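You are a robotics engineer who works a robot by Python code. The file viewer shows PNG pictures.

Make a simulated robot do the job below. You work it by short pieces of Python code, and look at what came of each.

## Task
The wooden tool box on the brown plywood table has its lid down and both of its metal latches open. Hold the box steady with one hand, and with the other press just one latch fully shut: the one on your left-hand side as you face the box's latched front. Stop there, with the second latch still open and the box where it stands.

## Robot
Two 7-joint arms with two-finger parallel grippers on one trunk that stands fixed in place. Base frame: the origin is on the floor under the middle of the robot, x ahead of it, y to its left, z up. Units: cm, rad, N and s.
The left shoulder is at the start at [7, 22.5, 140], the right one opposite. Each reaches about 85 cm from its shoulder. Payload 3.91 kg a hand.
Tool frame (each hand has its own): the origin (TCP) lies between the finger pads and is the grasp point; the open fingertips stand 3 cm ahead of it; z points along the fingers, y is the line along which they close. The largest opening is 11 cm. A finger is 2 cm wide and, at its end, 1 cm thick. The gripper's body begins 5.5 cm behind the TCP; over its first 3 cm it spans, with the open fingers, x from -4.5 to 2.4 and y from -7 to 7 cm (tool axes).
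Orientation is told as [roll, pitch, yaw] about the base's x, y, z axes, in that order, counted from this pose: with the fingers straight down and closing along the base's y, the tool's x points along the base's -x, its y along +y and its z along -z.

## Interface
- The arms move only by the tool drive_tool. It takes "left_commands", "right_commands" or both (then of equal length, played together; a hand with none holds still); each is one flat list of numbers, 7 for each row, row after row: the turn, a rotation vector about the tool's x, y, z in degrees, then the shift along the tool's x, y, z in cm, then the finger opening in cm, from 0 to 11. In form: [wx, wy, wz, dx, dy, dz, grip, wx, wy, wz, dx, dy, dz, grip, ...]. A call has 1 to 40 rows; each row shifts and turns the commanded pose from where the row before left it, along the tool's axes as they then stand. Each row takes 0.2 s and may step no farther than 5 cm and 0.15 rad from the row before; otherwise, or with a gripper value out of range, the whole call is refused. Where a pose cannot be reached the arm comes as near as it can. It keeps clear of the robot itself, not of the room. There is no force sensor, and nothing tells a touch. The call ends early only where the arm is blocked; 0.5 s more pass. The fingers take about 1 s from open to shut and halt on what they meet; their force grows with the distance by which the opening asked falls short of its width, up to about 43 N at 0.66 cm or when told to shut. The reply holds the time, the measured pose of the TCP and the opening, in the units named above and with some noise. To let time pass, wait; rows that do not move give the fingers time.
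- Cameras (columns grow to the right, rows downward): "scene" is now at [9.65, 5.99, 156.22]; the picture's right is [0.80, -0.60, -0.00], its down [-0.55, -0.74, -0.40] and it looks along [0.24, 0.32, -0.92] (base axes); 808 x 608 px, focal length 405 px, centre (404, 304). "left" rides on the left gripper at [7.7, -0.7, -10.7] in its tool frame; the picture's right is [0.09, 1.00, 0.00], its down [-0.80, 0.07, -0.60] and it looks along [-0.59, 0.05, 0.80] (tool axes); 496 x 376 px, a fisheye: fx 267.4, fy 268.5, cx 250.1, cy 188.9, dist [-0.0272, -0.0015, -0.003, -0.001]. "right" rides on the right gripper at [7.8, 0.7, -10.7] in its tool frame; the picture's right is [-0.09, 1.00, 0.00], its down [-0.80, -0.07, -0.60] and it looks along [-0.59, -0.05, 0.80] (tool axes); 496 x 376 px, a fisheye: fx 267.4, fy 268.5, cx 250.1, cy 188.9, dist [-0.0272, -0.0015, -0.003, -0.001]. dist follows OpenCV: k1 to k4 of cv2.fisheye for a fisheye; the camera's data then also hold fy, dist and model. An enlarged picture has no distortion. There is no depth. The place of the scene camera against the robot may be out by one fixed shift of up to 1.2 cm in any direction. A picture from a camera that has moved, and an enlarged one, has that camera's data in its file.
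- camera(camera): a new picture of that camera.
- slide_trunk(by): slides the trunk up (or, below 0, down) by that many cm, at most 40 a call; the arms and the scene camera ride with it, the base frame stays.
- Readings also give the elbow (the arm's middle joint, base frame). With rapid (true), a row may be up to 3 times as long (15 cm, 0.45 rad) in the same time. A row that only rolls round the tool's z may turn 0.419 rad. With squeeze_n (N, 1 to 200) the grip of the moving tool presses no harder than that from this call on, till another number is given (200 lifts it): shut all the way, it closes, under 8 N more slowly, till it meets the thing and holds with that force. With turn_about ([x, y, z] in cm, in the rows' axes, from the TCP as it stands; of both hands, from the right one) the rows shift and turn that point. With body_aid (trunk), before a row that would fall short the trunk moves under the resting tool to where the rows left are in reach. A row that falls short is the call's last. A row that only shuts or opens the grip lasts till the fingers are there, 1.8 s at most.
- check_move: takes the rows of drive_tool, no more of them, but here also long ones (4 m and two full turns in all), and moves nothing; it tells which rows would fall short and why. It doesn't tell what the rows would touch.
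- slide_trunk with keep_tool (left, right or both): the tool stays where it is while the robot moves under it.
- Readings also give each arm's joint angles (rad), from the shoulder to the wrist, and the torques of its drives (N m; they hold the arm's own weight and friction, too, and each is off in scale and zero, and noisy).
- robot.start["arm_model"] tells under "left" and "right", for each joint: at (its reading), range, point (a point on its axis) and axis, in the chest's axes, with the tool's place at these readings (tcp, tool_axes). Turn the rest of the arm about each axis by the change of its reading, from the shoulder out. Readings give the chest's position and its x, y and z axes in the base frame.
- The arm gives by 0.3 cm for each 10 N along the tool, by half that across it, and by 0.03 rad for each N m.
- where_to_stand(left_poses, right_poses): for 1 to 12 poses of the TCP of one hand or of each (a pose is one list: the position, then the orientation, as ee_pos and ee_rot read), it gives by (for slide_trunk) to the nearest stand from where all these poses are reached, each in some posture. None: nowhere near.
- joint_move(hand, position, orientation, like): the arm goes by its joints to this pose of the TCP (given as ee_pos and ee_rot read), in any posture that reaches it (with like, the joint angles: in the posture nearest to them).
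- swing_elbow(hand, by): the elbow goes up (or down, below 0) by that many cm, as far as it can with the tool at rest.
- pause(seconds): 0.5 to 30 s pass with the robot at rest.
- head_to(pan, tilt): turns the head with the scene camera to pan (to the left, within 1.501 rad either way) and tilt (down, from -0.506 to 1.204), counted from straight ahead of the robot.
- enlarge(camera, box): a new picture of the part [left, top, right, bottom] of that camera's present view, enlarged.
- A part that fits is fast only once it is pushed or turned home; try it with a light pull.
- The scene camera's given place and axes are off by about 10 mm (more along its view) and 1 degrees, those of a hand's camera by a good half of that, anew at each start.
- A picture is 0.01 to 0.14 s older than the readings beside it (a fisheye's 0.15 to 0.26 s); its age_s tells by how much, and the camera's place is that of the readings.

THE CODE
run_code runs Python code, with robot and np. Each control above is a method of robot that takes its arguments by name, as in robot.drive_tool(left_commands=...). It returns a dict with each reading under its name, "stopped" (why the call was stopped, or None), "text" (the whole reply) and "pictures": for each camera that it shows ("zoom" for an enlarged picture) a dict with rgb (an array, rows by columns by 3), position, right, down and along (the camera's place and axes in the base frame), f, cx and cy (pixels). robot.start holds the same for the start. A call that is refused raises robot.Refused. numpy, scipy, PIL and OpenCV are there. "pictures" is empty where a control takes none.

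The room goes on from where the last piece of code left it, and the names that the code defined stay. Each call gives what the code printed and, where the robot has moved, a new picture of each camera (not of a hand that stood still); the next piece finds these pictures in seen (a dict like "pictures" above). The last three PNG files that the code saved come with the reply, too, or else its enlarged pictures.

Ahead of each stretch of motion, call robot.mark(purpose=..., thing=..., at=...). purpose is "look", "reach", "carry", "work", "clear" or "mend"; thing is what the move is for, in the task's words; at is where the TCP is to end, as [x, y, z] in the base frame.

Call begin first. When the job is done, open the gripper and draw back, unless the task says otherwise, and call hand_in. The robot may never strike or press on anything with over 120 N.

Request:
begin()

```text
The code runs in /workdir/runs/start0.
clock: 0.0
left_ee_pos: [38.8, 43.15, 105.14]
left_ee_rot: [0.0, 0.003, -0.001]
left_width: 10.99
left_joint angles: [0.7, 1.428, -0.89, 1.817, -1.417, -0.152, 1.908]
left_joint torques: [9.25, 9.28, 7.4, 1.08, -0.05, 0.04, 0.04]
left_elbow: [11.75, 52.22, 136.25]
right_ee_pos: [44.2, 3.88, 105.41]
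right_ee_rot: [0.001, 0.003, 0.0]
right_width: 11.01
right_joint angles: [0.3, -0.136, -0.672, 1.655, 0.211, -1.979, 0.485]
right_joint torques: [10.78, -7.33, 0.57, 7.88, 0.07, 0.0, 0.04]
right_elbow: [17.08, -17.41, 112.26]
trunk travel left (down, up): [-89.5, 4.5]
chest position: [0.47, 0.26, 139.9]
chest axes: [[1.0, 0.0, -0.0032], [0.0, 1.0, -0.0024], [0.0032, 0.0024, 1.0]]
head pan, tilt: [0.934, 1.157]
at 0 s; pictures: scene, right, left
```

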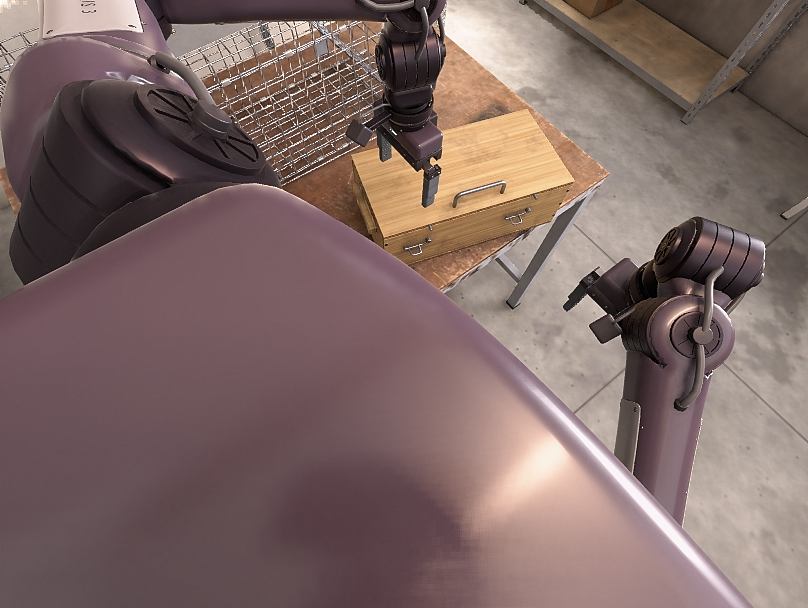

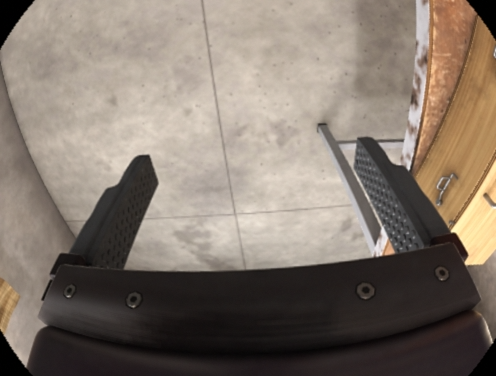

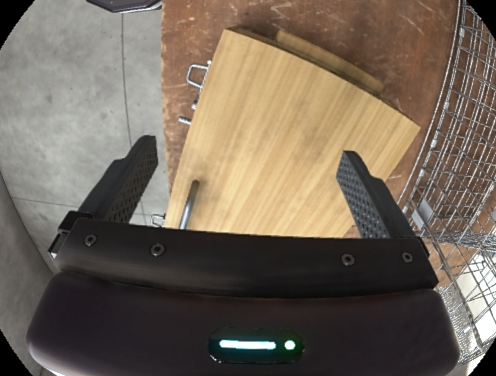

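```python
from PIL import Image
print(robot.start.keys())
for k,p in robot.start['pictures'].items():
    print(k,{a:b for a,b in p.items() if a!='rgb'})
print(robot.start['arm_model'])
z1=robot.enlarge(camera='scene',box=[340,90,620,300])
z2=robot.enlarge(camera='scene',box=[385,215,455,270])
z3=robot.enlarge(camera='scene',box=[485,185,555,240])
for z in (z1,z2,z3):
    print({a:b for a,b in z['pictures']['zoom'].items() if a!='rgb'}, z['pictures']['zoom']['rgb'].shape)
```

```text
dict_keys(['stopped', 'text', 'clock', 'left_ee_pos', 'left_ee_rot', 'left_width', 'left_joint angles', 'left_joint torques', 'left_elbow', 'right_ee_pos', 'right_ee_rot', 'right_width', 'right_joint angles', 'right_joint torques', 'right_elbow', 'trunk travel left (down, up)', 'chest position', 'chest axes', 'head pan, tilt', 'pictures', 'arm_model'])
scene {'position': array([  9.65,   5.99, 156.22]), 'right': array([ 0.8036, -0.5952, -0.0011]), 'down': array([-0.5463, -0.7369, -0.3982]), 'along': array([ 0.2362,  0.3206, -0.9173]), 'f': 404.6, 'cx': 404.0, 'cy': 304.0, 'age_s': 0.047}
right {'position': array([ 36.54,   4.55, 115.96]), 'right': array([ 0.0899,  0.9959, -0.0018]), 'down': array([ 0.8034, -0.0715,  0.5912]), 'along': array([ 0.5887, -0.0546, -0.8065]), 'f': 267.4, 'cx': 250.1, 'cy': 188.9, 'fy': 268.5, 'dist': array([-0.0272, -0.0015, -0.003 , -0.001 ]), 'model': 'fisheye', 'age_s': 0.24}
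left {'position': array([ 30.99,  42.45, 115.71]), 'right': array([-8.810e-02,  9.961e-01,  7.000e-04]), 'down': array([0.801 , 0.0704, 0.5946]), 'along': array([ 0.5922,  0.053 , -0.8041]), 'f': 267.4, 'cx': 250.1, 'cy': 188.9, 'fy': 268.5, 'dist': array([-0.0272, -0.0015, -0.003 , -0.001 ]), 'model': 'fisheye', 'age_s': 0.174}
{'left': {'at': [0.69988, 1.4275, -0.88925, 1.81619, -1.41668, -0.15254, 1.90764], 'range': [[-1.15192, 2.96706], [-0.40143, 2.56563], [-2.56563, 2.56563], [0.03491, 2.51327], [-1.46608, 1.46608], [-2.00713, 2.00713], [-3.00197, 3.00197]], 'point': [[6.56, 15.17, 0.08], [6.56, 22.17, 0.09], [7.39, 31.08, -0.87], [11.28, 51.65, -3.46], [38.32, 43.61, -7.98], [37.99, 42.56, -15.4], [38.02, 42.58, -20.9]], 'axis': [[0.0, -1.0, -0.0024], [0.7629, -0.0015, 0.6465], [-0.0923, -0.99, 0.1066], [-0.1893, -0.0877, -0.978], [-0.327, -0.9335, 0.147], [-0.9439, 0.3301, -0.0038], [-0.0053, -0.0035, 1.0]], 'slides': [False, False, False, False, False, False, False], 'tcp': [38.09, 42.62, -34.4], 'tool_axes': [[-1.0, -0.0004, -0.0053], [-0.0004, 1.0, 0.0035], [0.0053, 0.0035, -1.0]]}, 'right': {'at': [0.30055, -0.13579, -0.67282, 1.6551, 0.21118, -1.97903, 0.48573], 'range': [[-1.15192, 2.96706], [-0.40143, 2.56563], [-2.56563, 2.56563], [0.03491, 2.51327], [-1.46608, 1.46608], [-2.00713, 2.00713], [-3.00197, 3.00197]], 'point': [[6.56, -15.83, 0.0], [6.56, -22.83, -0.01], [9.23, -21.59, -8.52], [16.89, -17.47, -27.74], [37.37, 0.09, -18.33], [43.44, 3.29, -15.31], [43.47, 3.31, -20.81]], 'axis': [[0.0, -1.0, -0.0024], [-0.9542, 0.0007, -0.299], [0.2963, 0.1375, -0.9452], [0.6263, -0.7751, 0.0835], [0.3559, 0.189, -0.9152], [0.467, -0.8843, -0.001], [0.0053, 0.0039, -1.0]], 'slides': [False, False, False, False, False, False, False], 'tcp': [43.54, 3.37, -34.31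], 'tool_axes': [[-1.0, -0.0001, -0.0053], [-0.0001, 1.0, 0.0039], [0.0053, 0.0039, -1.0]]}}
{'position': array([  9.65,   5.99, 156.22]), 'right': array([ 0.8036, -0.5952, -0.0011]), 'down': array([-0.5463, -0.7369, -0.3982]), 'along': array([ 0.2362,  0.3206, -0.9173]), 'f': 1167.5, 'cx': 184.7, 'cy': 618.5, 'age_s': 0.047} (608, 808, 3)
{'position': array([  9.65,   5.99, 156.22]), 'right': array([ 0.8036, -0.5952, -0.0011]), 'down': array([-0.5463, -0.7369, -0.3982]), 'along': array([ 0.2362,  0.3206, -0.9173]), 'f': 4472.5, 'cx': 227.1, 'cy': 983.9, 'age_s': 0.047} (608, 808, 3)
{'position': array([  9.65,   5.99, 156.22]), 'right': array([ 0.8036, -0.5952, -0.0011]), 'down': array([-0.5463, -0.7369, -0.3982]), 'along': array([ 0.2362,  0.3206, -0.9173]), 'f': 4472.5, 'cx': -878.3, 'cy': 1315.5, 'age_s': 0.047} (608, 808, 3)
at 0 s; pictures: 002_zoom.png, 003_zoom.png, 004_zoom.png
```

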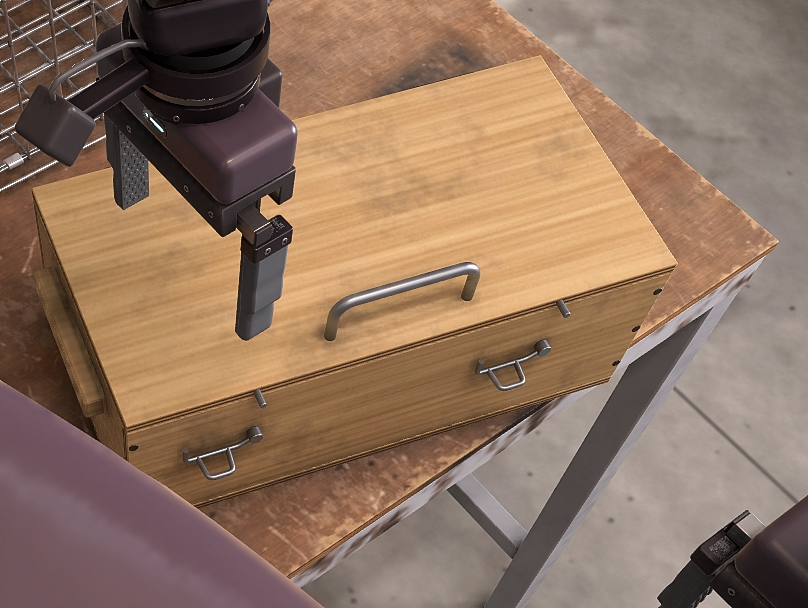

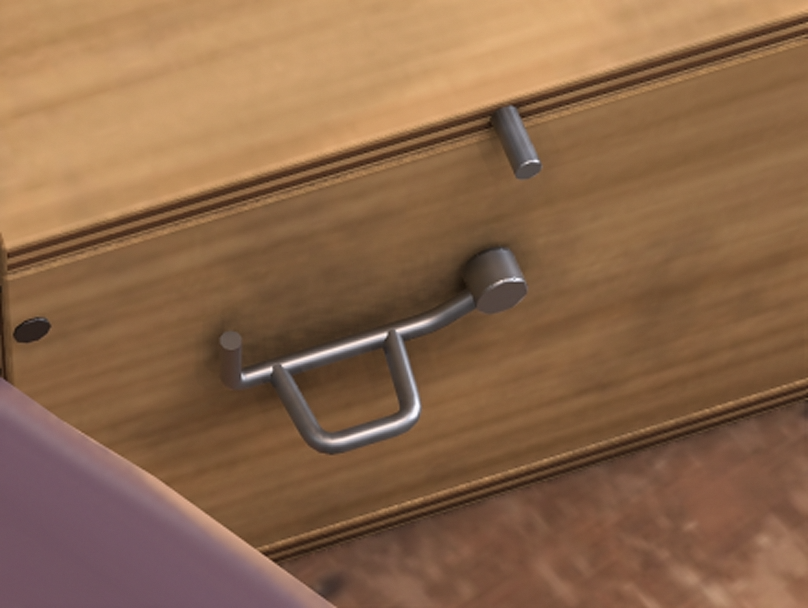

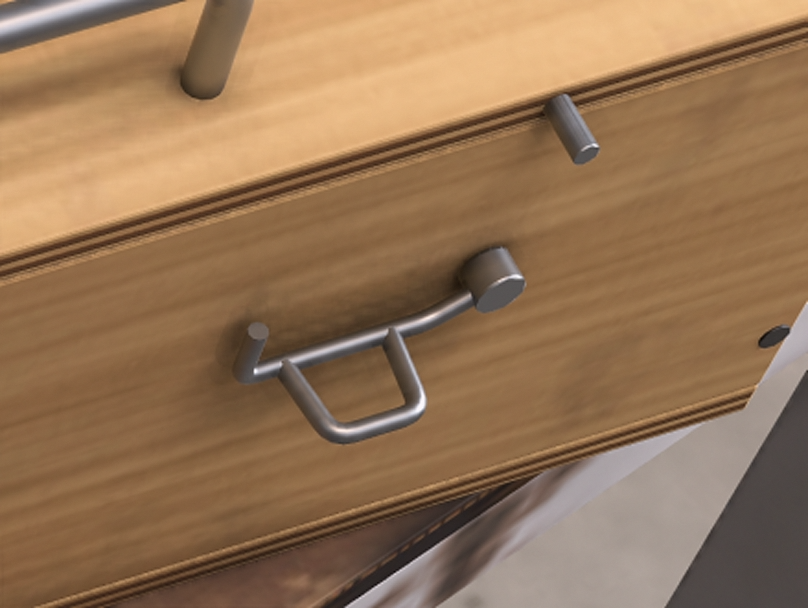

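```python
Z={}
Z['s1']=z1['pictures']['zoom'];Z['s2']=z2['pictures']['zoom'];Z['s3']=z3['pictures']['zoom']
Z['l1']=robot.enlarge(camera='left',box=[150,20,290,140])['pictures']['zoom']
Z['l2']=robot.enlarge(camera='left',box=[130,10,440,245])['pictures']['zoom']
Z['r1']=robot.enlarge(camera='right',box=[380,130,496,250])['pictures']['zoom']
for k in ('l1','l2','r1'):
    print(k,{a:b for a,b in Z[k].items() if a!='rgb'}, Z[k]['rgb'].shape)
```

```text
l1 {'position': array([ 30.99,  42.45, 115.71]), 'right': array([-8.810e-02,  9.961e-01,  7.000e-04]), 'down': array([0.801 , 0.0704, 0.5946]), 'along': array([ 0.5922,  0.053 , -0.8041]), 'f': 765.6, 'cx': 360.4, 'cy': 621.6, 'age_s': 0.174} (496, 496, 3)
l2 {'position': array([ 30.99,  42.45, 115.71]), 'right': array([-8.810e-02,  9.961e-01,  7.000e-04]), 'down': array([0.801 , 0.0704, 0.5946]), 'along': array([ 0.5922,  0.053 , -0.8041]), 'f': 282.8, 'cx': 169.3, 'cy': 363.6, 'age_s': 0.174} (496, 496, 3)
r1 {'position': array([ 36.54,   4.55, 115.96]), 'right': array([ 0.0899,  0.9959, -0.0018]), 'down': array([ 0.8034, -0.0715,  0.5912]), 'along': array([ 0.5887, -0.0546, -0.8065]), 'f': 546.6, 'cx': -291.1, 'cy': 244.1, 'age_s': 0.24} (496, 496, 3)
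at 0 s; pictures: 005_zoom.png, 006_zoom.png, 007_zoom.png
```

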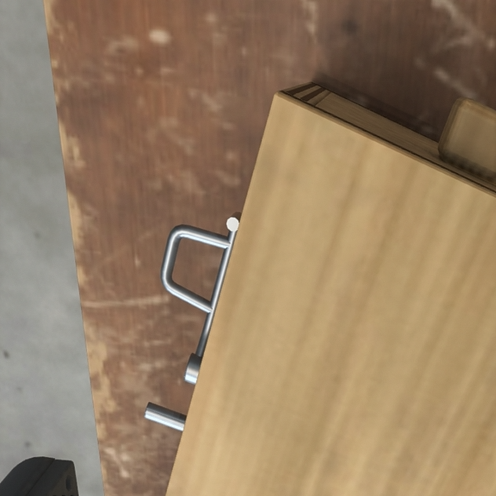

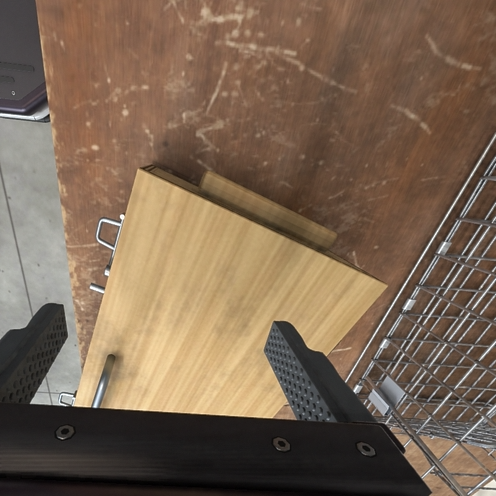

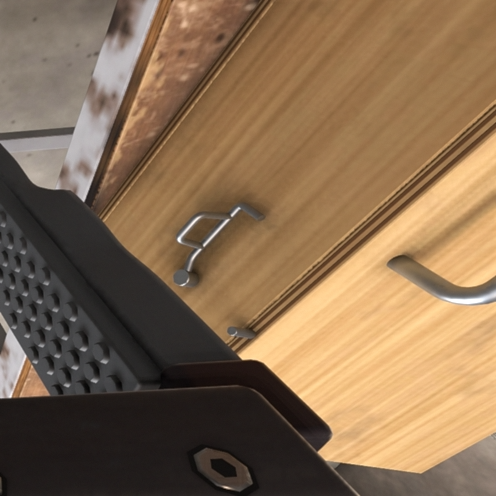

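```python
import cv2
def ray(p,u,v):
    if p.get('model')=='fisheye':
        K=np.array([[p['f'],0,p['cx']],[0,p['fy'],p['cy']],[0,0,1]])
        x,y=cv2.fisheye.undistortPoints(np.array([[[u,v]]],float),K,np.array(p['dist'],float))[0,0]
    else:
        x,y=(u-p['cx'])/p['f'],(v-p['cy'])/p['f']
    d=np.array(p['right'])*x+np.array(p['down'])*y+np.array(p['along'])
    return np.array(p['position'],float),d/np.linalg.norm(d)
def tri(*obs):
    A=np.zeros((3,3));b=np.zeros(3);R=[]
    for p,u,v in obs:
        o,d=ray(p,u,v);M=np.eye(3)-np.outer(d,d);A+=M;b+=M@o;R.append((o,M))
    X=np.linalg.solve(A,b)
    return X.round(2),[round(float(np.linalg.norm(M@(X-o))),2) for o,M in R]
def onz(p,u,v,z):
    o,d=ray(p,u,v);return o+d*(z-o[2])/d[2]
def proj(p,X):
    q=np.array(X,float)-np.array(p['position']);c=np.array([q@p['right'],q@p['down'],q@p['along']])
    if p.get('model')=='fisheye':
        K=np.array([[p['f'],0,p['cx']],[0,p['fy'],p['cy']],[0,0,1]])
        return cv2.fisheye.distortPoints(np.array([[c[:2]/c[2]]]),K,np.array(p['dist'],float))[0,0]
    return np.array([p['cx']+p['f']*c[0]/c[2],p['cy']+p['f']*c[1]/c[2]])
print('FL',tri((Z['s1'],126,428),(Z['l1'],277,92)))
print('BL',tri((Z['s1'],33,188),(Z['l2'],387,285)))
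print('L pin tip',tri((Z['s2'],528,169),(Z['l1'],148,411)))
print('L pivot',tri((Z['s2'],501,296),(Z['l1'],188,367)))
print('L hook tip',tri((Z['s2'],230,341),(Z['l1'],233,224)))
print('L loop c1',tri((Z['s2'],325,445),(Z['l1'],178,231)))
print('L loop c2',tri((Z['s2'],412,412),(Z['l1'],167,283)))
print('L att1',tri((Z['s2'],277,370),(Z['l1'],228,244)))
print('L att2',tri((Z['s2'],392,335),(Z['l1'],210,310)))
print('R pin tip',tri((Z['s3'],585,155),(Z['r1'],231,331)))
print('R pivot',tri((Z['s3'],499,294),(Z['r1'],181,278)))
print('R hook tip',tri((Z['s3'],258,331),(Z['r1'],262,217)))
print('R elbow',tri((Z['s3'],245,374),(Z['r1'],239,207)))
print('R c1',tri((Z['s3'],340,436),(Z['r1'],199,215)))
print('R c2',tri((Z['s3'],419,410),(Z['r1'],180,239)))
print('BR',tri((Z['s1'],541,55),(Z['r1'],421,473)))
print('handle foot L',tri((Z['s1'],330,336),(Z['l2'],112,357)))
print('handle foot R',tri((Z['s1'],467,296),(Z['r1'],396,263)))
```

```text
FL (array([31.36, 40.74, 92.91]), [0.58, 0.58])
BL (array([40.78, 68.49, 84.25]), [0.05, 0.05])
L pin tip (array([39.41, 36.95, 93.34]), [0.68, 0.68])
L pivot (array([39.54, 37.35, 88.74]), [0.72, 0.72])
L hook tip (array([34.9 , 39.1 , 89.15]), [0.66, 0.66])
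L loop c1 (array([35.5 , 37.1 , 87.76]), [0.67, 0.67])
L loop c2 (array([37.07, 36.66, 87.99]), [0.67, 0.67])
L att1 (array([35.7 , 38.75, 87.9 ]), [0.68, 0.68])
L att2 (array([37.75, 38.1 , 88.09]), [0.71, 0.71])
R pin tip (array([58.27, 29.48, 95.65]), [0.79, 0.79])
R pivot (array([58.44, 29.97, 91.25]), [0.8, 0.8])
R hook tip (array([54.11, 31.84, 91.74]), [0.75, 0.75])
R elbow (array([54.35, 31.89, 90.28]), [0.81, 0.81])
R c1 (array([54.66, 29.85, 90.42]), [0.76, 0.76])
R c2 (array([56.04, 29.3 , 90.64]), [0.79, 0.79])
BR (array([72.15, 46.86, 96.19]), [0.66, 0.66])
handle foot L (array([45.82, 38.43, 94.11]), [0.65, 0.65])
handle foot R (array([54.05, 34.46, 95.89]), [0.8, 0.8])
at 0 s; pictures: none, as the robot has not moved
```

```python
Z['sf']=robot.enlarge(camera='scene',box=[360,130,460,215])['pictures']['zoom']
Z['sr']=robot.enlarge(camera='scene',box=[550,255,640,325])['pictures']['zoom']
Z['sb']=robot.enlarge(camera='scene',box=[130,0,470,230])['pictures']['zoom']
for k in ('sf','sr','sb'):
    print(k,{a:b for a,b in Z[k].items() if a!='rgb'}, Z[k]['rgb'].shape)
from scipy.spatial.transform import Rotation as Rot
R0=np.diag([-1.,1,-1])
def Rof(rpy): return Rot.from_euler('xyz',rpy).as_matrix()@R0
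def rpyof(R): return Rot.from_matrix(R@R0.T).as_euler('xyz')
S=robot.start
for h,k in (('left','sf'),('right','sr')):
    P=np.array(S[h+'_ee_pos']);R=Rof(S[h+'_ee_rot'])
    for y in (-6.5,-5.5,5.5,6.5):
        print(h,y,[proj(Z[k],P+R@[x,y,3]).round(0) for x in (-1,1)],[proj(S['pictures'][h],P+R@[x,y,3]).round(0) for x in (-1,1)])
```

```text
sf {'position': array([  9.65,   5.99, 156.22]), 'right': array([ 0.8036, -0.5952, -0.0011]), 'down': array([-0.5463, -0.7369, -0.3982]), 'along': array([ 0.2362,  0.3206, -0.9173]), 'f': 2894.0, 'cx': 361.1, 'cy': 1244.6, 'age_s': 0.047} (608, 808, 3)
sr {'position': array([  9.65,   5.99, 156.22]), 'right': array([ 0.8036, -0.5952, -0.0011]), 'down': array([-0.5463, -0.7369, -0.3982]), 'along': array([ 0.2362,  0.3206, -0.9173]), 'f': 3514.1, 'cx': -1255.0, 'cy': 425.6, 'age_s': 0.047} (608, 808, 3)
sb {'position': array([  9.65,   5.99, 156.22]), 'right': array([ 0.8036, -0.5952, -0.0011]), 'down': array([-0.5463, -0.7369, -0.3982]), 'along': array([ 0.2362,  0.3206, -0.9173]), 'f': 961.5, 'cx': 651.2, 'cy': 722.4, 'age_s': 0.047} (608, 808, 3)
left -6.5 [array([623., 483.]), array([555., 525.])] [array([146., 166.]), array([142., 137.])]
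left -5.5 [array([596., 455.]), array([528., 496.])] [array([160., 167.]), array([158., 138.])]
left 5.5 [array([316., 161.]), array([249., 198.])] [array([334., 180.]), array([343., 153.])]
left 6.5 [array([292., 135.]), array([225., 173.])] [array([348., 181.]), array([357., 154.])]
right -6.5 [array([901., 960.]), array([ 816., 1034.])] [array([152., 180.]), array([143., 153.])]
right -5.5 [array([851., 910.]), array([766., 984.])] [array([166., 179.]), array([158., 151.])]
right 5.5 [array([334., 396.]), array([250., 462.])] [array([341., 166.]), array([344., 137.])]
right 6.5 [array([290., 353.]), array([206., 417.])] [array([356., 165.]), array([360., 136.])]
at 0 s; pictures: 008_zoom.png, 009_zoom.png, 010_zoom.png
```

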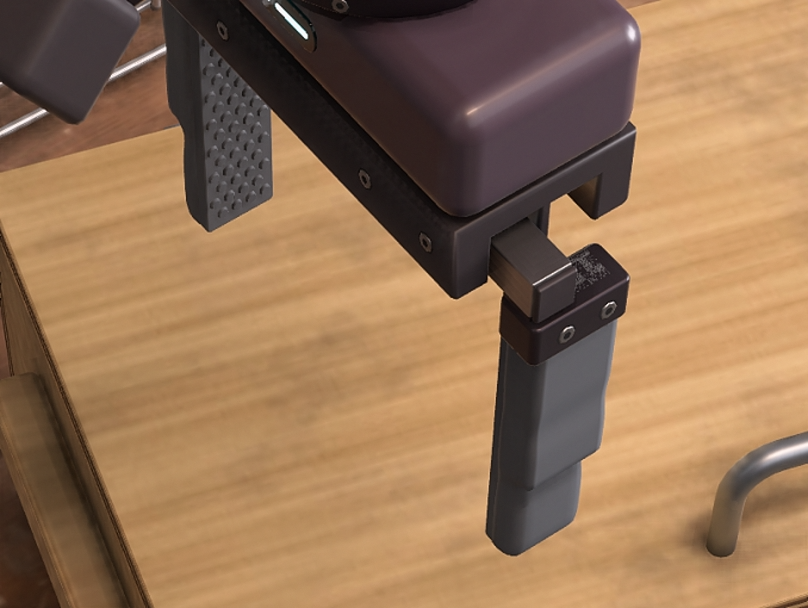

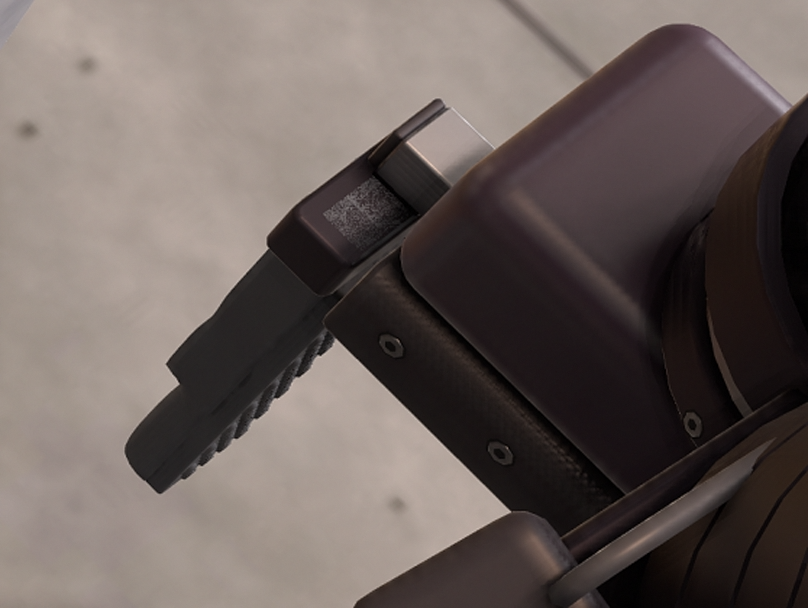

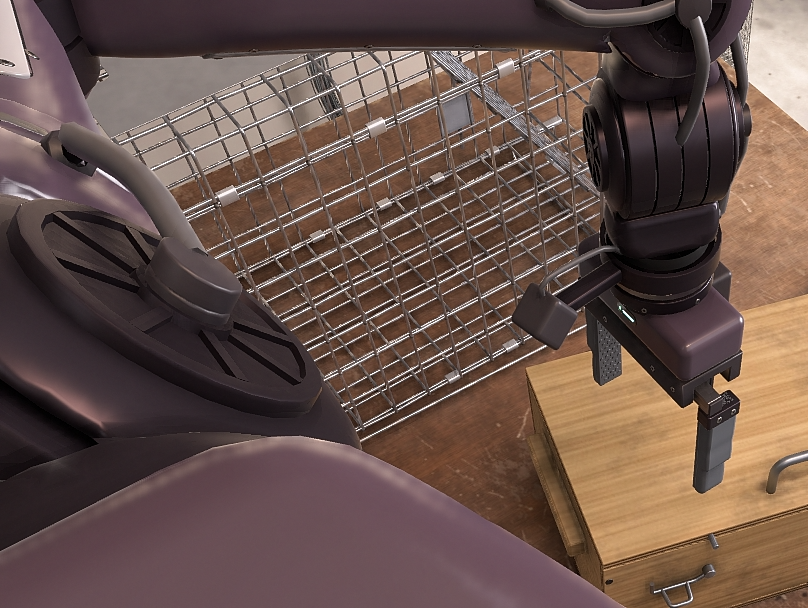

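```python
def sheet(ims,cols):
    h=max(i.shape[0] for i in ims);w=max(i.shape[1] for i in ims)
    rows=(len(ims)+cols-1)//cols
    o=np.zeros((h*rows,w*cols,3),np.uint8)
    for k,i in enumerate(ims):
        o[(k//cols)*h:(k//cols)*h+i.shape[0],(k%cols)*w:(k%cols)*w+i.shape[1]]=i
    return o
def gam(im,g=0.6): return (255*(im/255.)**g).astype(np.uint8)
for h in ('left','right'):
    Z[h+'A']=robot.enlarge(camera=h,box=[100,120,200,220])['pictures']['zoom']
    Z[h+'B']=robot.enlarge(camera=h,box=[315,120,415,220])['pictures']['zoom']
    Image.fromarray(gam(sheet([Z[h+'A']['rgb'],Z[h+'B']['rgb']],2))).save(h+'_fing.png')
big=[cv2.resize(gam(S['pictures'][h]['rgb'])[200:376],None,fx=2.5,fy=2.5,interpolation=cv2.INTER_CUBIC) for h in ('left','right')]
Image.fromarray(sheet(big,1)).save('screws.png')
```

```text
at 0 s; pictures: left_fing.png, right_fing.png, screws.png
```

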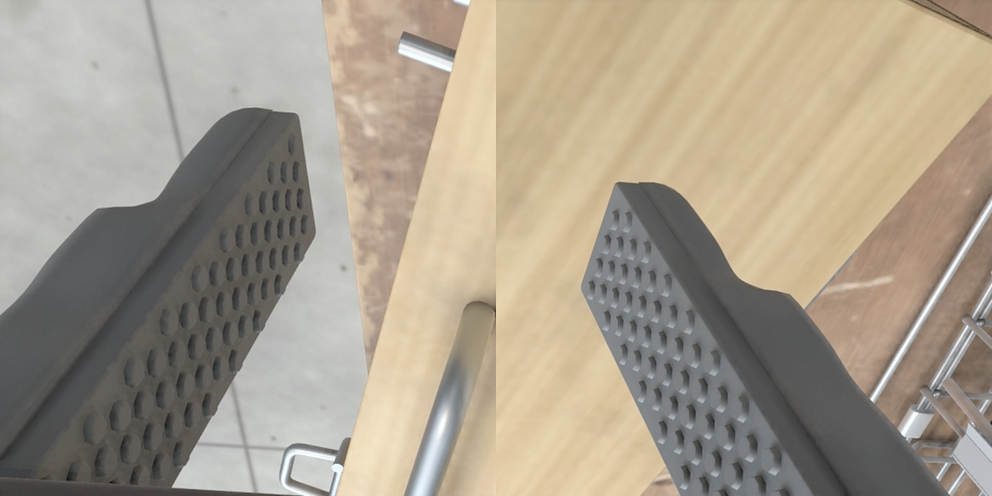

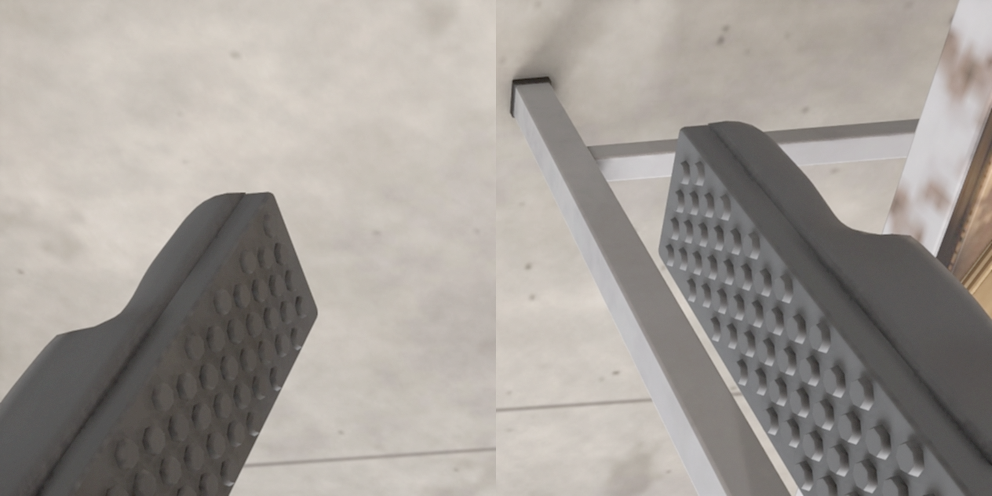

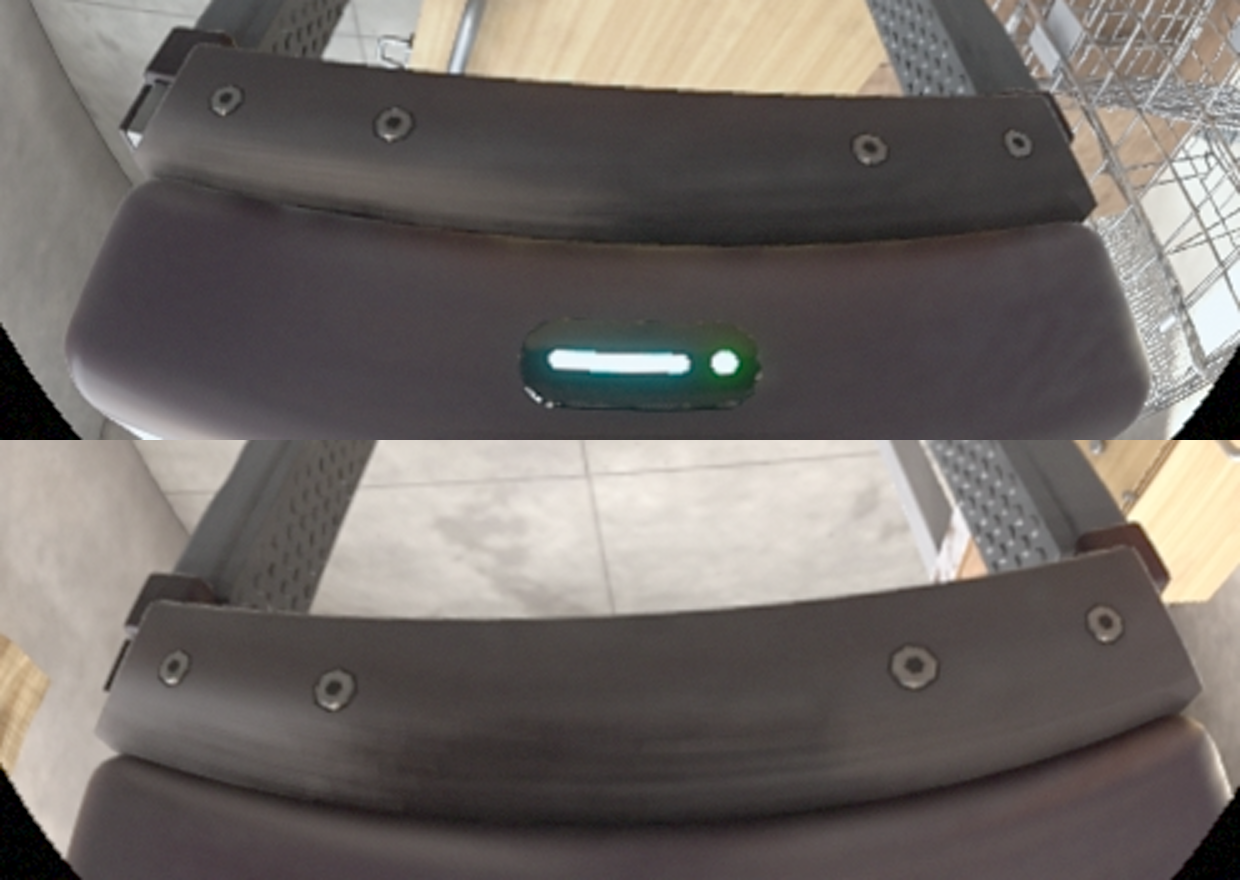

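```python
from scipy.optimize import least_squares
def corr(p,e):
    # e: shift (right,down,along) and rotvec in camera axes
    C=np.array([p['right'],p['down'],p['along']],float).T
    q=dict(p);q['position']=np.array(p['position'])+C@e[:3]
    C2=C@Rot.from_rotvec(e[3:6]).as_matrix()
    q['right'],q['down'],q['along']=C2.T
    return q
names={};x0=[];sig=[]
def par(n,v,s):
    v=np.atleast_1d(v).astype(float);s=np.broadcast_to(s,v.shape)
    names[n]=slice(len(x0),len(x0)+len(v));x0.extend(v);sig.extend(s)
par('scene',np.zeros(6),[1.0,1.0,1.5,.015,.015,.015])
par('left',np.zeros(6),[.5,.5,.9,.009,.009,.009])
par('right',np.zeros(6),[.5,.5,.9,.009,.009,.009])
par('box',[31.4,40.7,94,-0.38],[10,10,10,1])   # lid front-left top corner, yaw
par('dim',[38,20,15],10)
par('lu',[8.5,28.5],10)
par('piv',[1.2,-5],5)   # out, z
par('pin',[0,2,-0.6],5)
par('ang',[0.],0.1)
for n,v in dict(tip=[-5,.6,.4],elb=[-5,.6,-1],c1=[-3.8,2.6,-1],c2=[-2.2,2.6,-1],a1=[-4,.6,-1],a2=[-2,.6,-1]).items(): par(n,v,3)
par('hand',[14,23,3],5)
par('scr',[2.4,2.5,4.5,-6],[.3,2,2,2])
par('fin',[1.0,5.5,3.0],[.08,.08,.08])
x0=np.array(x0);sig=np.array(sig)
def G(x,n): return x[names[n]]
def boxf(x):
    b=G(x,'box');u=np.array([np.cos(b[3]),np.sin(b[3]),0]);n=np.array([u[1],-u[0],0])
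    return b[:3],u,n
def B(x,a,o,z):
    c,u,n=boxf(x);return c+a*u+o*n+np.array([0,0,z])
def LP(x,i,nm):
    a=G(x,'lu')[i];pv=G(x,'piv')
    if nm=='piv': return B(x,a,pv[0],pv[1])
    if nm=='pin': q=G(x,'pin');return B(x,a+q[0],q[1],q[2])
    q=G(x,nm);t=G(x,'ang')[0]*i
    return B(x,a+q[0]*np.cos(t)+q[2]*np.sin(t),q[1],pv[1]-q[0]*np.sin(t)+q[2]*np.cos(t))
def T(st,h,v): return np.array(st[h+'_ee_pos'])+Rof(st[h+'_ee_rot'])@np.array(v)
def fin(h,sx,sy,st=S): return lambda x:T(st,h,G(x,'fin')*[sx,sy,1]+[0,sy*(st[h+'_width']-11)/2,0])
def scr(h,k,sy,st=S): return lambda x:T(st,h,[G(x,'scr')[0],sy*G(x,'scr')[k],G(x,'scr')[3]])
def lp(i,nm): return lambda x:LP(x,i,nm)
FL=lambda x:B(x,0,0,0);FR=lambda x:B(x,G(x,'dim')[0],0,0);BR=lambda x:B(x,G(x,'dim')[0],-G(x,'dim')[1],0);BL=lambda x:B(x,0,-G(x,'dim')[1],0)
FRb=lambda x:B(x,G(x,'dim')[0],0,-G(x,'dim')[2])
H0=lambda x:B(x,G(x,'hand')[0],-G(x,'hand')[2],0);H1=lambda x:B(x,G(x,'hand')[1],-G(x,'hand')[2],0)
OBS=[]
def ob(cam,p,f,u,v,s,lab=''): OBS.append((cam,p,f,np.array([u,v],float),s,lab))
for f,u,v,l in ((FL,126,428,'FL'),(FR,677,265,'FR'),(BR,541,55,'BR'),(BL,33,188,'BL'),(FRb,608,381,'FRb')): ob('scene',Z['s1'],f,u,v,1.5,l)
ob('scene',Z['s1'],H0,330,336,2.5,'H0');ob('scene',Z['s1'],H1,467,296,2.5,'H1')
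for nm,u,v in (('pin',528,169),('piv',501,296),('tip',230,341),('elb',236,381),('a1',277,370),('a2',392,335),('c1',325,445),('c2',412,412)): ob('scene',Z['s2'],lp(0,nm),u,v,4,'L'+nm)
for nm,u,v in (('pin',585,155),('piv',499,294),('tip',258,331),('elb',245,374),('a1',287,366),('a2',392,333),('c1',340,436),('c2',419,410)): ob('scene',Z['s3'],lp(1,nm),u,v,4,'R'+nm)
ob('left',Z['l1'],FL,277,92,2,'FL');ob('left',Z['l2'],BL,387,285,1.5,'BL?') if False else None
for nm,u,v in (('pin',148,411),('piv',188,367),('tip',233,224),('a1',228,244),('a2',210,310),('c1',178,231),('c2',167,283)): ob('left',Z['l1'],lp(0,nm),u,v,2.5,'L'+nm)
ob('left',Z['l2'],BL,387,285,1.5,'BL')
ob('left',Z['leftA'],lp(1,'c1'),291,450,4,'Rc1');ob('left',Z['leftA'],lp(0,'pin'),402,43,4,'Lpin')
for nm,u,v in (('pin',231,331),('piv',181,278),('tip',262,217),('elb',239,207),('c1',199,215),('c2',180,239)): ob('right',Z['r1'],lp(1,nm),u,v,2,'R'+nm)
ob('right',Z['r1'],BR,421,473,2,'BR');ob('right',Z['r1'],H1,396,263,3,'H1')
for h,k,sx,sy,u,v in (('left','A',1,-1,298,113),('left','A',-1,-1,315,233),('left','B',1,1,120,183),('left','B',-1,1,86,289),('right','A',1,-1,271,193),('right','A',-1,-1,318,315),('right','B',1,1,185,127),('right','B',-1,1,163,253)):
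    ob(h,Z[h+k],fin(h,sx,sy),u,v,4,'fin')
for h,pts in (('left',((226,100),(393,124),(869,149),(1017,143))),('right',((174,228),(334,250),(914,226),(1105,184)))):
    for (k,sy),(u,v) in zip(((2,-1),(1,-1),(1,1),(2,1)),pts): ob(h,S['pictures'][h],scr(h,k,sy),u/2.5,200+v/2.5,1.5,'scr')
ob('scene',Z['sf'],fin('left',1,1),209,231,5,'fin');ob('scene',Z['sf'],fin('left',-1,1),272,196,5,'fin');ob('scene',Z['sr'],fin('right',1,1),160,493,6,'fin')
ob('scene',Z['sf'],scr('left',2,-1),426,242,5,'scr');ob('scene',Z['sf'],scr('left',1,-1),364,179,5,'scr');ob('scene',Z['sf'],scr('left',1,1),222,30,5,'scr')
ob('scene',Z['sr'],scr('right',2,1),391,346,6,'scr');ob('scene',Z['sr'],scr('right',1,1),500,453,6,'scr')
def res(x):
    r=[(x-x0)/sig]
    for cam,p,f,uv,s,l in OBS: r.append((proj(corr(p,G(x,cam)),f(x))-uv)/s)
    return np.concatenate(r)
def solve(xi=None,verbose=True):
    sol=least_squares(res,x0 if xi is None else xi,loss='soft_l1',f_scale=2,x_scale=np.minimum(sig,1))
    x=sol.x;sd=np.sqrt(np.diag(np.linalg.inv(sol.jac.T@sol.jac)))
    if verbose:
        for n in names: print(n,G(x,n).round(3),sd[names[n]].round(3))
        for cam,p,f,uv,s,l in OBS:
            e=(proj(corr(p,G(x,cam)),f(x))-uv)
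            if np.abs(e).max()/s>1.5: print(cam,l,e.round(1),s)
    return x
X=solve()
print('pivot',LP(X,0,'piv'),'pin',LP(X,0,'pin'))
```

```text
scene [ 0.603 -0.437 -0.882  0.002  0.008 -0.004] [0.292 0.227 0.187 0.003 0.004 0.002]
left [ 0.123  0.337  0.14   0.012 -0.006  0.002] [0.045 0.083 0.181 0.004 0.003 0.003]
right [-0.03  -0.414  1.598 -0.006 -0.007  0.003] [0.033 0.077 0.173 0.004 0.003 0.002]
box [31.92  40.603 93.717 -0.297] [0.098 0.059 0.224 0.003]
dim [39.818 20.939 13.705] [0.196 0.139 0.215]
lu [ 8.936 30.896] [0.077 0.127]
piv [ 0.793 -4.873] [0.081 0.149]
pin [ 0.053  1.17  -0.384] [0.078 0.064 0.127]
ang [0.008] [0.022]
tip [-5.062  0.529  0.764] [0.076 0.073 0.177]
elb [-4.905  0.506 -0.671] [0.104 0.15  0.25 ]
c1 [-3.876  2.282 -0.67 ] [0.079 0.072 0.16 ]
c2 [-2.215  2.229 -0.615] [0.081 0.076 0.158]
a1 [-4.174  0.637 -0.534] [0.085 0.077 0.187]
a2 [-1.986  0.628 -0.517] [0.09  0.082 0.183]
hand [15.028 25.035  2.334] [0.187 0.148 0.154]
scr [ 2.279  2.516  4.58  -6.344] [0.088 0.035 0.058 0.155]
fin [0.959 5.555 2.994] [0.023 0.063 0.079]
pivot [40.23393276 37.23171734 88.84430942] pin [40.1743939  36.85590216 93.3328885 ]
at 0 s; pictures: none, as the robot has not moved
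```

```python
def cc(cam,p): return corr(p,G(X,cam))
C0,U,N=boxf(X);UP=np.array([0,0,1.])
def tobox(P): d=np.array(P)-C0;return np.array([d@U,d@N,d[2]])
s1=cc('scene',Z['s1']);sb=cc('scene',Z['sb']);s0=cc('scene',S['pictures']['scene'])
print('table edge',onz(s1,290,578,80),onz(s1,778,242,80),onz(s1,497,0,80))
l2=cc('left',Z['l2']);print('edge from left',onz(l2,38,5,80),onz(l2,78,350,80))
print('basket bottom',onz(sb,362,441,80),onz(sb,560,335,80),onz(l2,350,375,80),onz(l2,495,142,80))
for z in (95,100,105,110): print(z,onz(sb,228,195,z),onz(sb,505,66,z))
PV=B(X,G(X,'lu')[0],0,G(X,'piv')[1])
def latch_pose(th,r=3.1,t=-1.85,o=1.2):
    # th: angle from open (deg); er radial (left at 0, up at 90); et tangential (up at 0, right at 90)
    a=np.radians(th);er=-U*np.cos(a)+UP*np.sin(a);et=UP*np.cos(a)+U*np.sin(a)
    R=np.array([er,et,-N]).T
    return PV+r*er+t*et+(o+3)*N,R
poses=[list(P)+list(rpyof(R)) for P,R in (latch_pose(0,t=-3,o=8),latch_pose(0),latch_pose(45),latch_pose(90))]
print(np.round(poses,3),np.linalg.det(latch_pose(0)[1]))
LH=B(X,8,-4.8,3)
print(LH)
print(robot.where_to_stand(left_poses=[list(LH)+[0,0,0.3]],right_poses=poses)['text'])
```

```text
table edge [38.79658267 30.42924164 80.        ] [91.59247573 30.63627789 80.        ] [92.06998074 66.05368077 80.        ]
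edge from left [22.01038964 30.98994083 80.        ] [55.68679276 30.71114174 80.        ]
basket bottom [25.57721719 74.24731533 80.        ] [49.51467191 74.20455566 80.        ] [56.83385676 73.70785323 80.        ] [27.21943949 74.68575721 80.        ]
95 [26.74762653 93.03897161 95.        ] [57.54550298 93.64457349 95.        ]
100 [ 25.41468402  86.01607564 100.        ] [ 53.73695335  86.57299779 100.        ]
105 [ 24.0817415   78.99317967 105.        ] [ 49.92840372  79.50142209 105.        ]
110 [ 22.74879899  71.9702837  110.        ] [ 46.11985408  72.42984638 110.        ]
solution.py:74: UserWarning: Gimbal lock detected. Setting third angle to zero since it is not possible to uniquely determine all angles.
[[34.285 28.378 85.844  1.571  0.    -0.297]
 [36.273 34.88  86.994  1.571  0.    -0.297]
 [35.891 34.997 89.728  1.571  0.785 -0.297]
 [37.469 34.515 91.944  1.868  1.571  0.   ]] 1.0000000000000002
[40.97416387 42.85444205 96.71684409]
by: -40.0
at 0 s; pictures: scene
```

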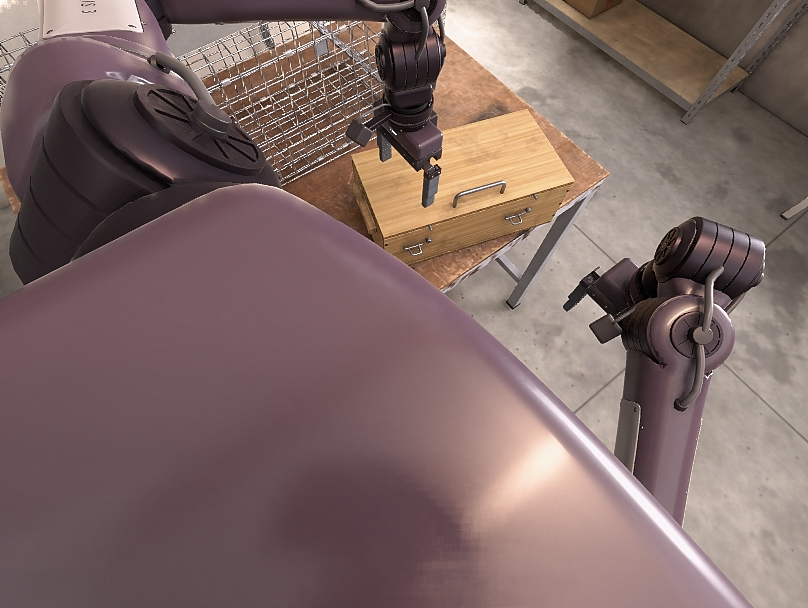

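```python
import warnings;warnings.filterwarnings('ignore')
AM=S['arm_model'];CH=np.array(S['chest position']);CA=np.array(S['chest axes']).T
def rod(a,t):
    K=np.array([[0,-a[2],a[1]],[a[2],0,-a[0]],[-a[1],a[0],0]]);return np.eye(3)+np.sin(t)*K+(1-np.cos(t))*K@K
def fk(h,q,dz=0,full=False):
    m=AM[h];R=np.eye(3);t=np.zeros(3);pts=[];axs=[]
    for i in range(7):
        a=np.array(m['axis'][i]);a=a/np.linalg.norm(a);p=np.array(m['point'][i])
        pts.append(R@p+t);axs.append(R@a)
        Ri=rod(a,q[i]-m['at'][i]);t=t+R@(p-Ri@p);R=R@Ri
    ch=CH+[0,0,dz]
    P=ch+CA@(R@m['tcp']+t);Rt=CA@R@np.array(m['tool_axes']).T
    if full: return P,Rt,ch+np.array(pts)@CA.T,np.array(axs)@CA.T
    return P,Rt
def jac(h,q,dz=0):
    P,R,pts,axs=fk(h,q,dz,True)
    return P,R,np.vstack([np.cross(axs,P-pts).T,axs.T])
def ik(h,P,R,q0,dz=0,margin=0.05,w=0.02):
    rg=np.array(AM[h]['range']);lo=rg[:,0]+margin;hi=rg[:,1]-margin
    def f(q):
        p,r=fk(h,q,dz);return np.r_[p-P,30*Rot.from_matrix(r@R.T).as_rotvec(),w*(q-q0)]
    def J(q):
        _,_,j=jac(h,q,dz);return np.vstack([j[:3],30*j[3:],w*np.eye(7)])
    s=least_squares(f,np.clip(q0,lo+1e-3,hi-1e-3),jac=J,bounds=(lo,hi),max_nfev=100)
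    return s.x,np.linalg.norm(s.fun[:6])
qR=np.array(S['right_joint angles']);qL=np.array(S['left_joint angles'])
print(fk('right',qR)[0],fk('left',qL)[0])
np.set_printoptions(precision=2,suppress=True,linewidth=160)
for dz in (0,-10,-20,-30,-40):
  for pitch,yaw in ((0,0),(20,0),(35,0),(0,-20),(20,-20),(35,-20),(20,20)):
    out=[]
    q=qR.copy()
    for th in (0,45,90):
        P,R=latch_pose(th);tip=P+3*R[:,2]
        Rr=rod(UP,np.radians(yaw))@rod(U,-np.radians(pitch))@R
        q,e=ik('right',tip-3*Rr[:,2],Rr,q,dz);out.append(round(e,1))
    print(dz,pitch,yaw,out,q,fk('right',q,dz,True)[2][3])
```

```text
[ 43.89621278   3.5361545  105.42635966] [ 38.40718897  42.78774238 105.26881292]
0 0 0 [np.float64(4.5), np.float64(2.8), np.float64(2.5)] [ 0.28 -0.35 -0.9   0.58 -0.37  0.49  2.95] [ 15.83 -10.78 113.7 ]
0 20 0 [np.float64(1.0), np.float64(0.0), np.float64(0.8)] [ 0.21 -0.35 -0.85  0.83 -0.33 -0.05  2.95] [ 14.05 -10.84 113.14]
0 35 0 [np.float64(0.7), np.float64(0.0), np.float64(2.0)] [ 0.17 -0.35 -0.87  1.01 -0.25 -0.44  2.95] [ 13.   -10.81 112.9 ]
0 0 -20 [np.float64(5.8), np.float64(4.3), np.float64(3.9)] [ 0.04 -0.35 -0.92  0.78  0.    0.45  2.95] [  9.46 -10.75 112.38]
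0 20 -20 [np.float64(2.6), np.float64(1.3), np.float64(2.5)] [ 0.   -0.35 -0.96  0.99  0.11 -0.04  2.95] [  8.24 -10.71 112.32]
0 35 -20 [np.float64(1.9), np.float64(1.0), np.float64(3.5)] [ 0.02 -0.35 -1.01  1.11  0.19 -0.42  2.95] [  8.59 -10.65 112.36]
0 20 20 [np.float64(2.9), np.float64(1.4), np.float64(2.5)] [ 0.46 -0.35 -0.83  0.62 -0.71  0.03  2.95] [ 20.56 -10.85 115.75]
-10 0 0 [np.float64(0.0), np.float64(0.0), np.float64(0.0)] [ 0.13 -0.35 -0.74  0.96 -0.49  0.17  2.87] [ 12.2  -10.98 102.66]
-10 20 0 [np.float64(0.0), np.float64(0.0), np.float64(0.0)] [ 0.09 -0.35 -0.79  1.21 -0.36 -0.38  2.95] [ 11.05 -10.9  102.5 ]
-10 35 0 [np.float64(0.0), np.float64(0.0), np.float64(2.2)] [ 0.1  -0.35 -0.88  1.32 -0.24 -0.71  2.95] [ 11.1  -10.8  102.55]
-10 0 -20 [np.float64(0.9), np.float64(0.0), np.float64(0.6)] [-0.01 -0.35 -0.98  1.05  0.08  0.25  2.95] [  7.82 -10.69 102.31]
-10 20 -20 [np.float64(0.0), np.float64(0.0), np.float64(0.6)] [-0.01 -0.35 -1.05  1.25  0.21 -0.3   2.95] [  7.78 -10.62 102.34]
-10 35 -20 [np.float64(0.0), np.float64(0.0), np.float64(2.4)] [ 0.05 -0.35 -1.11  1.35  0.3  -0.67  2.95] [  9.32 -10.57 102.44]
-10 20 20 [np.float64(0.0), np.float64(0.0), np.float64(2.2)] [ 0.32 -0.35 -0.65  0.98 -0.82 -0.3   2.95] [ 17.39 -11.11 104.12]
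-20 0 0 [np.float64(0.0), np.float64(0.0), np.float64(0.0)] [ 0.03 -0.35 -0.74  1.33 -0.49 -0.13  2.95] [  9.45 -10.98  92.28]
-20 20 0 [np.float64(0.0), np.float64(0.0), np.float64(2.1)] [ 0.02 -0.35 -0.84  1.52 -0.32 -0.62  2.95] [  8.92 -10.85  92.29]
-20 35 0 [np.float64(0.0), np.float64(0.0), np.float64(4.3)] [ 0.09 -0.35 -0.95  1.58 -0.15 -0.93  2.95] [ 10.55 -10.72  92.51]
-20 0 -20 [np.float64(0.0), np.float64(0.0), np.float64(0.0)] [-0.08 -0.35 -1.01  1.36  0.1  -0.02  2.88] [  5.89 -10.66  92.33]
-20 20 -20 [np.float64(0.0), np.float64(0.0), np.float64(0.5)] [ 0.05 -0.35 -1.14  1.49  0.31 -0.57  2.95] [  9.21 -10.54  92.45]
-20 35 -20 [np.float64(0.0), np.float64(0.0), np.float64(3.1)] [ 0.15 -0.35 -1.19  1.55  0.41 -0.92  2.95] [ 11.84 -10.5   92.8 ]
-20 20 20 [np.float64(0.0), np.float64(0.0), np.float64(6.3)] [ 0.18 -0.35 -0.65  1.33 -0.8  -0.49  2.95] [ 13.43 -11.11  92.87]
-30 0 0 [np.float64(0.0), np.float64(0.0), np.float64(2.9)] [-0.03 -0.35 -0.83  1.61 -0.39 -0.34  2.95] [  7.54 -10.86  82.23]
-30 20 0 [np.float64(0.0), np.float64(0.0), np.float64(5.0)] [ 0.04 -0.35 -0.96  1.74 -0.16 -0.81  2.95] [  9.2  -10.71  82.37]
-30 35 0 [np.float64(0.0), np.float64(1.7), np.float64(7.4)] [ 0.15 -0.35 -1.05  1.77  0.   -1.1   2.95] [ 12.09 -10.62  82.8 ]
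-30 0 -20 [np.float64(0.0), np.float64(0.0), np.float64(0.0)] [ 0.02 -0.35 -1.13  1.57  0.24 -0.3   2.94] [  8.53 -10.54  82.4 ]
-30 20 -20 [np.float64(0.0), np.float64(0.0), np.float64(2.3)] [ 0.18 -0.35 -1.22  1.69  0.43 -0.82  2.95] [ 12.61 -10.48  82.96]
-30 35 -20 [np.float64(0.0), np.float64(1.0), np.float64(5.4)] [ 0.3  -0.35 -1.25  1.73  0.52 -1.14  2.95] [ 15.87 -10.46  83.85]
-30 20 20 [np.float64(0.0), np.float64(0.0), np.float64(10.7)] [ 0.07 -0.35 -0.77  1.64 -0.62 -0.67  2.95] [ 10.27 -10.93  82.38]
-40 0 0 [np.float64(0.0), np.float64(0.0), np.float64(6.3)] [ 0.   -0.35 -0.97  1.82 -0.19 -0.53  2.95] [  8.21 -10.7   72.32]
-40 20 0 [np.float64(0.0), np.float64(1.2), np.float64(8.6)] [ 0.15 -0.35 -1.08  1.9   0.04 -0.97  2.95] [ 11.98 -10.59  72.79]
-40 35 0 [np.float64(0.2), np.float64(6.8), np.float64(11.3)] [ 0.28 -0.35 -1.13  1.91  0.18 -1.25  2.95] [ 15.52 -10.54  73.7 ]
-40 0 -20 [np.float64(0.0), np.float64(0.0), np.float64(2.4)] [ 0.18 -0.35 -1.22  1.76  0.38 -0.55  2.95] [ 12.52 -10.48  72.94]
-40 20 -20 [np.float64(0.0), np.float64(0.1), np.float64(5.7)] [ 0.37 -0.35 -1.27  1.84  0.56 -1.03  2.95] [ 17.48 -10.45  74.46]
-40 35 -20 [np.float64(2.7), np.float64(5.1), np.float64(9.1)] [ 0.51 -0.35 -1.28  1.86  0.65 -1.34  2.95] [ 21.08 -10.45  76.26]
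-40 20 20 [np.float64(0.0), np.float64(3.4), np.float64(14.7)] [ 0.06 -0.35 -0.94  1.86 -0.37 -0.86  2.95] [  9.81 -10.73  72.42]
at 0 s; pictures: none, as the robot has not moved
```

```python
def hand_R(pitch,yaw,roll):
    R=np.array([-U,UP,-N]).T
    return rod(UP,np.radians(yaw))@rod(U,-np.radians(pitch))@R@rod(np.array([0,0,1.]),np.radians(roll))
def pose_for(th,R):
    P,R_=latch_pose(th);tip=P+3*R_[:,2];return tip-3*R[:,2]
for pitch,yaw,r0,r1 in ((0,0,0,0),(0,0,0,45),(15,0,0,0),(30,0,0,0),(30,0,0,30),(45,0,0,0),(15,-15,0,0),(30,-15,0,0),(15,15,0,0),(30,15,0,0),(30,30,0,0),(0,0,-90,0),(20,0,-90,0)):
    ps=[]
    for th in (0,45,90):
        R=hand_R(pitch,yaw,r0+(r1-r0)*th/90);ps.append(list(pose_for(th,R))+list(rpyof(R)))
    print(pitch,yaw,r0,r1,robot.where_to_stand(right_poses=ps)['text'].split('\n')[0])
print('left',robot.where_to_stand(left_poses=[list(LH)+[0,0,0.3]])['text'])
def rows_between(P0,R0_,P1,R1,g,n=1):
    rows=[];from scipy.spatial.transform import Slerp
    rv=Rot.from_matrix(R0_.T@R1).as_rotvec();Pp,Rp=P0,R0_
    for k in range(1,n+1):
        P=P0+(P1-P0)*k/n;R=R0_@Rot.from_rotvec(rv*k/n).as_matrix()
        rows+=list(np.degrees(Rot.from_matrix(Rp.T@R).as_rotvec()))+list(Rp.T@(P-Pp))+[g];Pp,Rp=P,R
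    return [float(v) for v in rows]
PR=np.array(S['right_ee_pos']);RR=Rof(S['right_ee_rot'])
R=hand_R(30,0,0)
print(robot.check_move(right_commands=rows_between(PR,RR,pose_for(0,R),R,0,8))['text'])
```

```text
0 0 0 0 by: -40.0
0 0 0 45 by: -40.0
15 0 0 0 by: -40.0
30 0 0 0 by: -20.0
30 0 0 30 by: -20.0
45 0 0 0 by: None
15 -15 0 0 by: -40.0
30 -15 0 0 by: -20.0
15 15 0 0 by: -40.0
30 15 0 0 by: -50.0
30 30 0 0 by: -50.0
0 0 -90 0 by: -40.0
20 0 -90 0 by: -20.0
left by: 0.0
every row is in reach
at 0 s; pictures: scene
```

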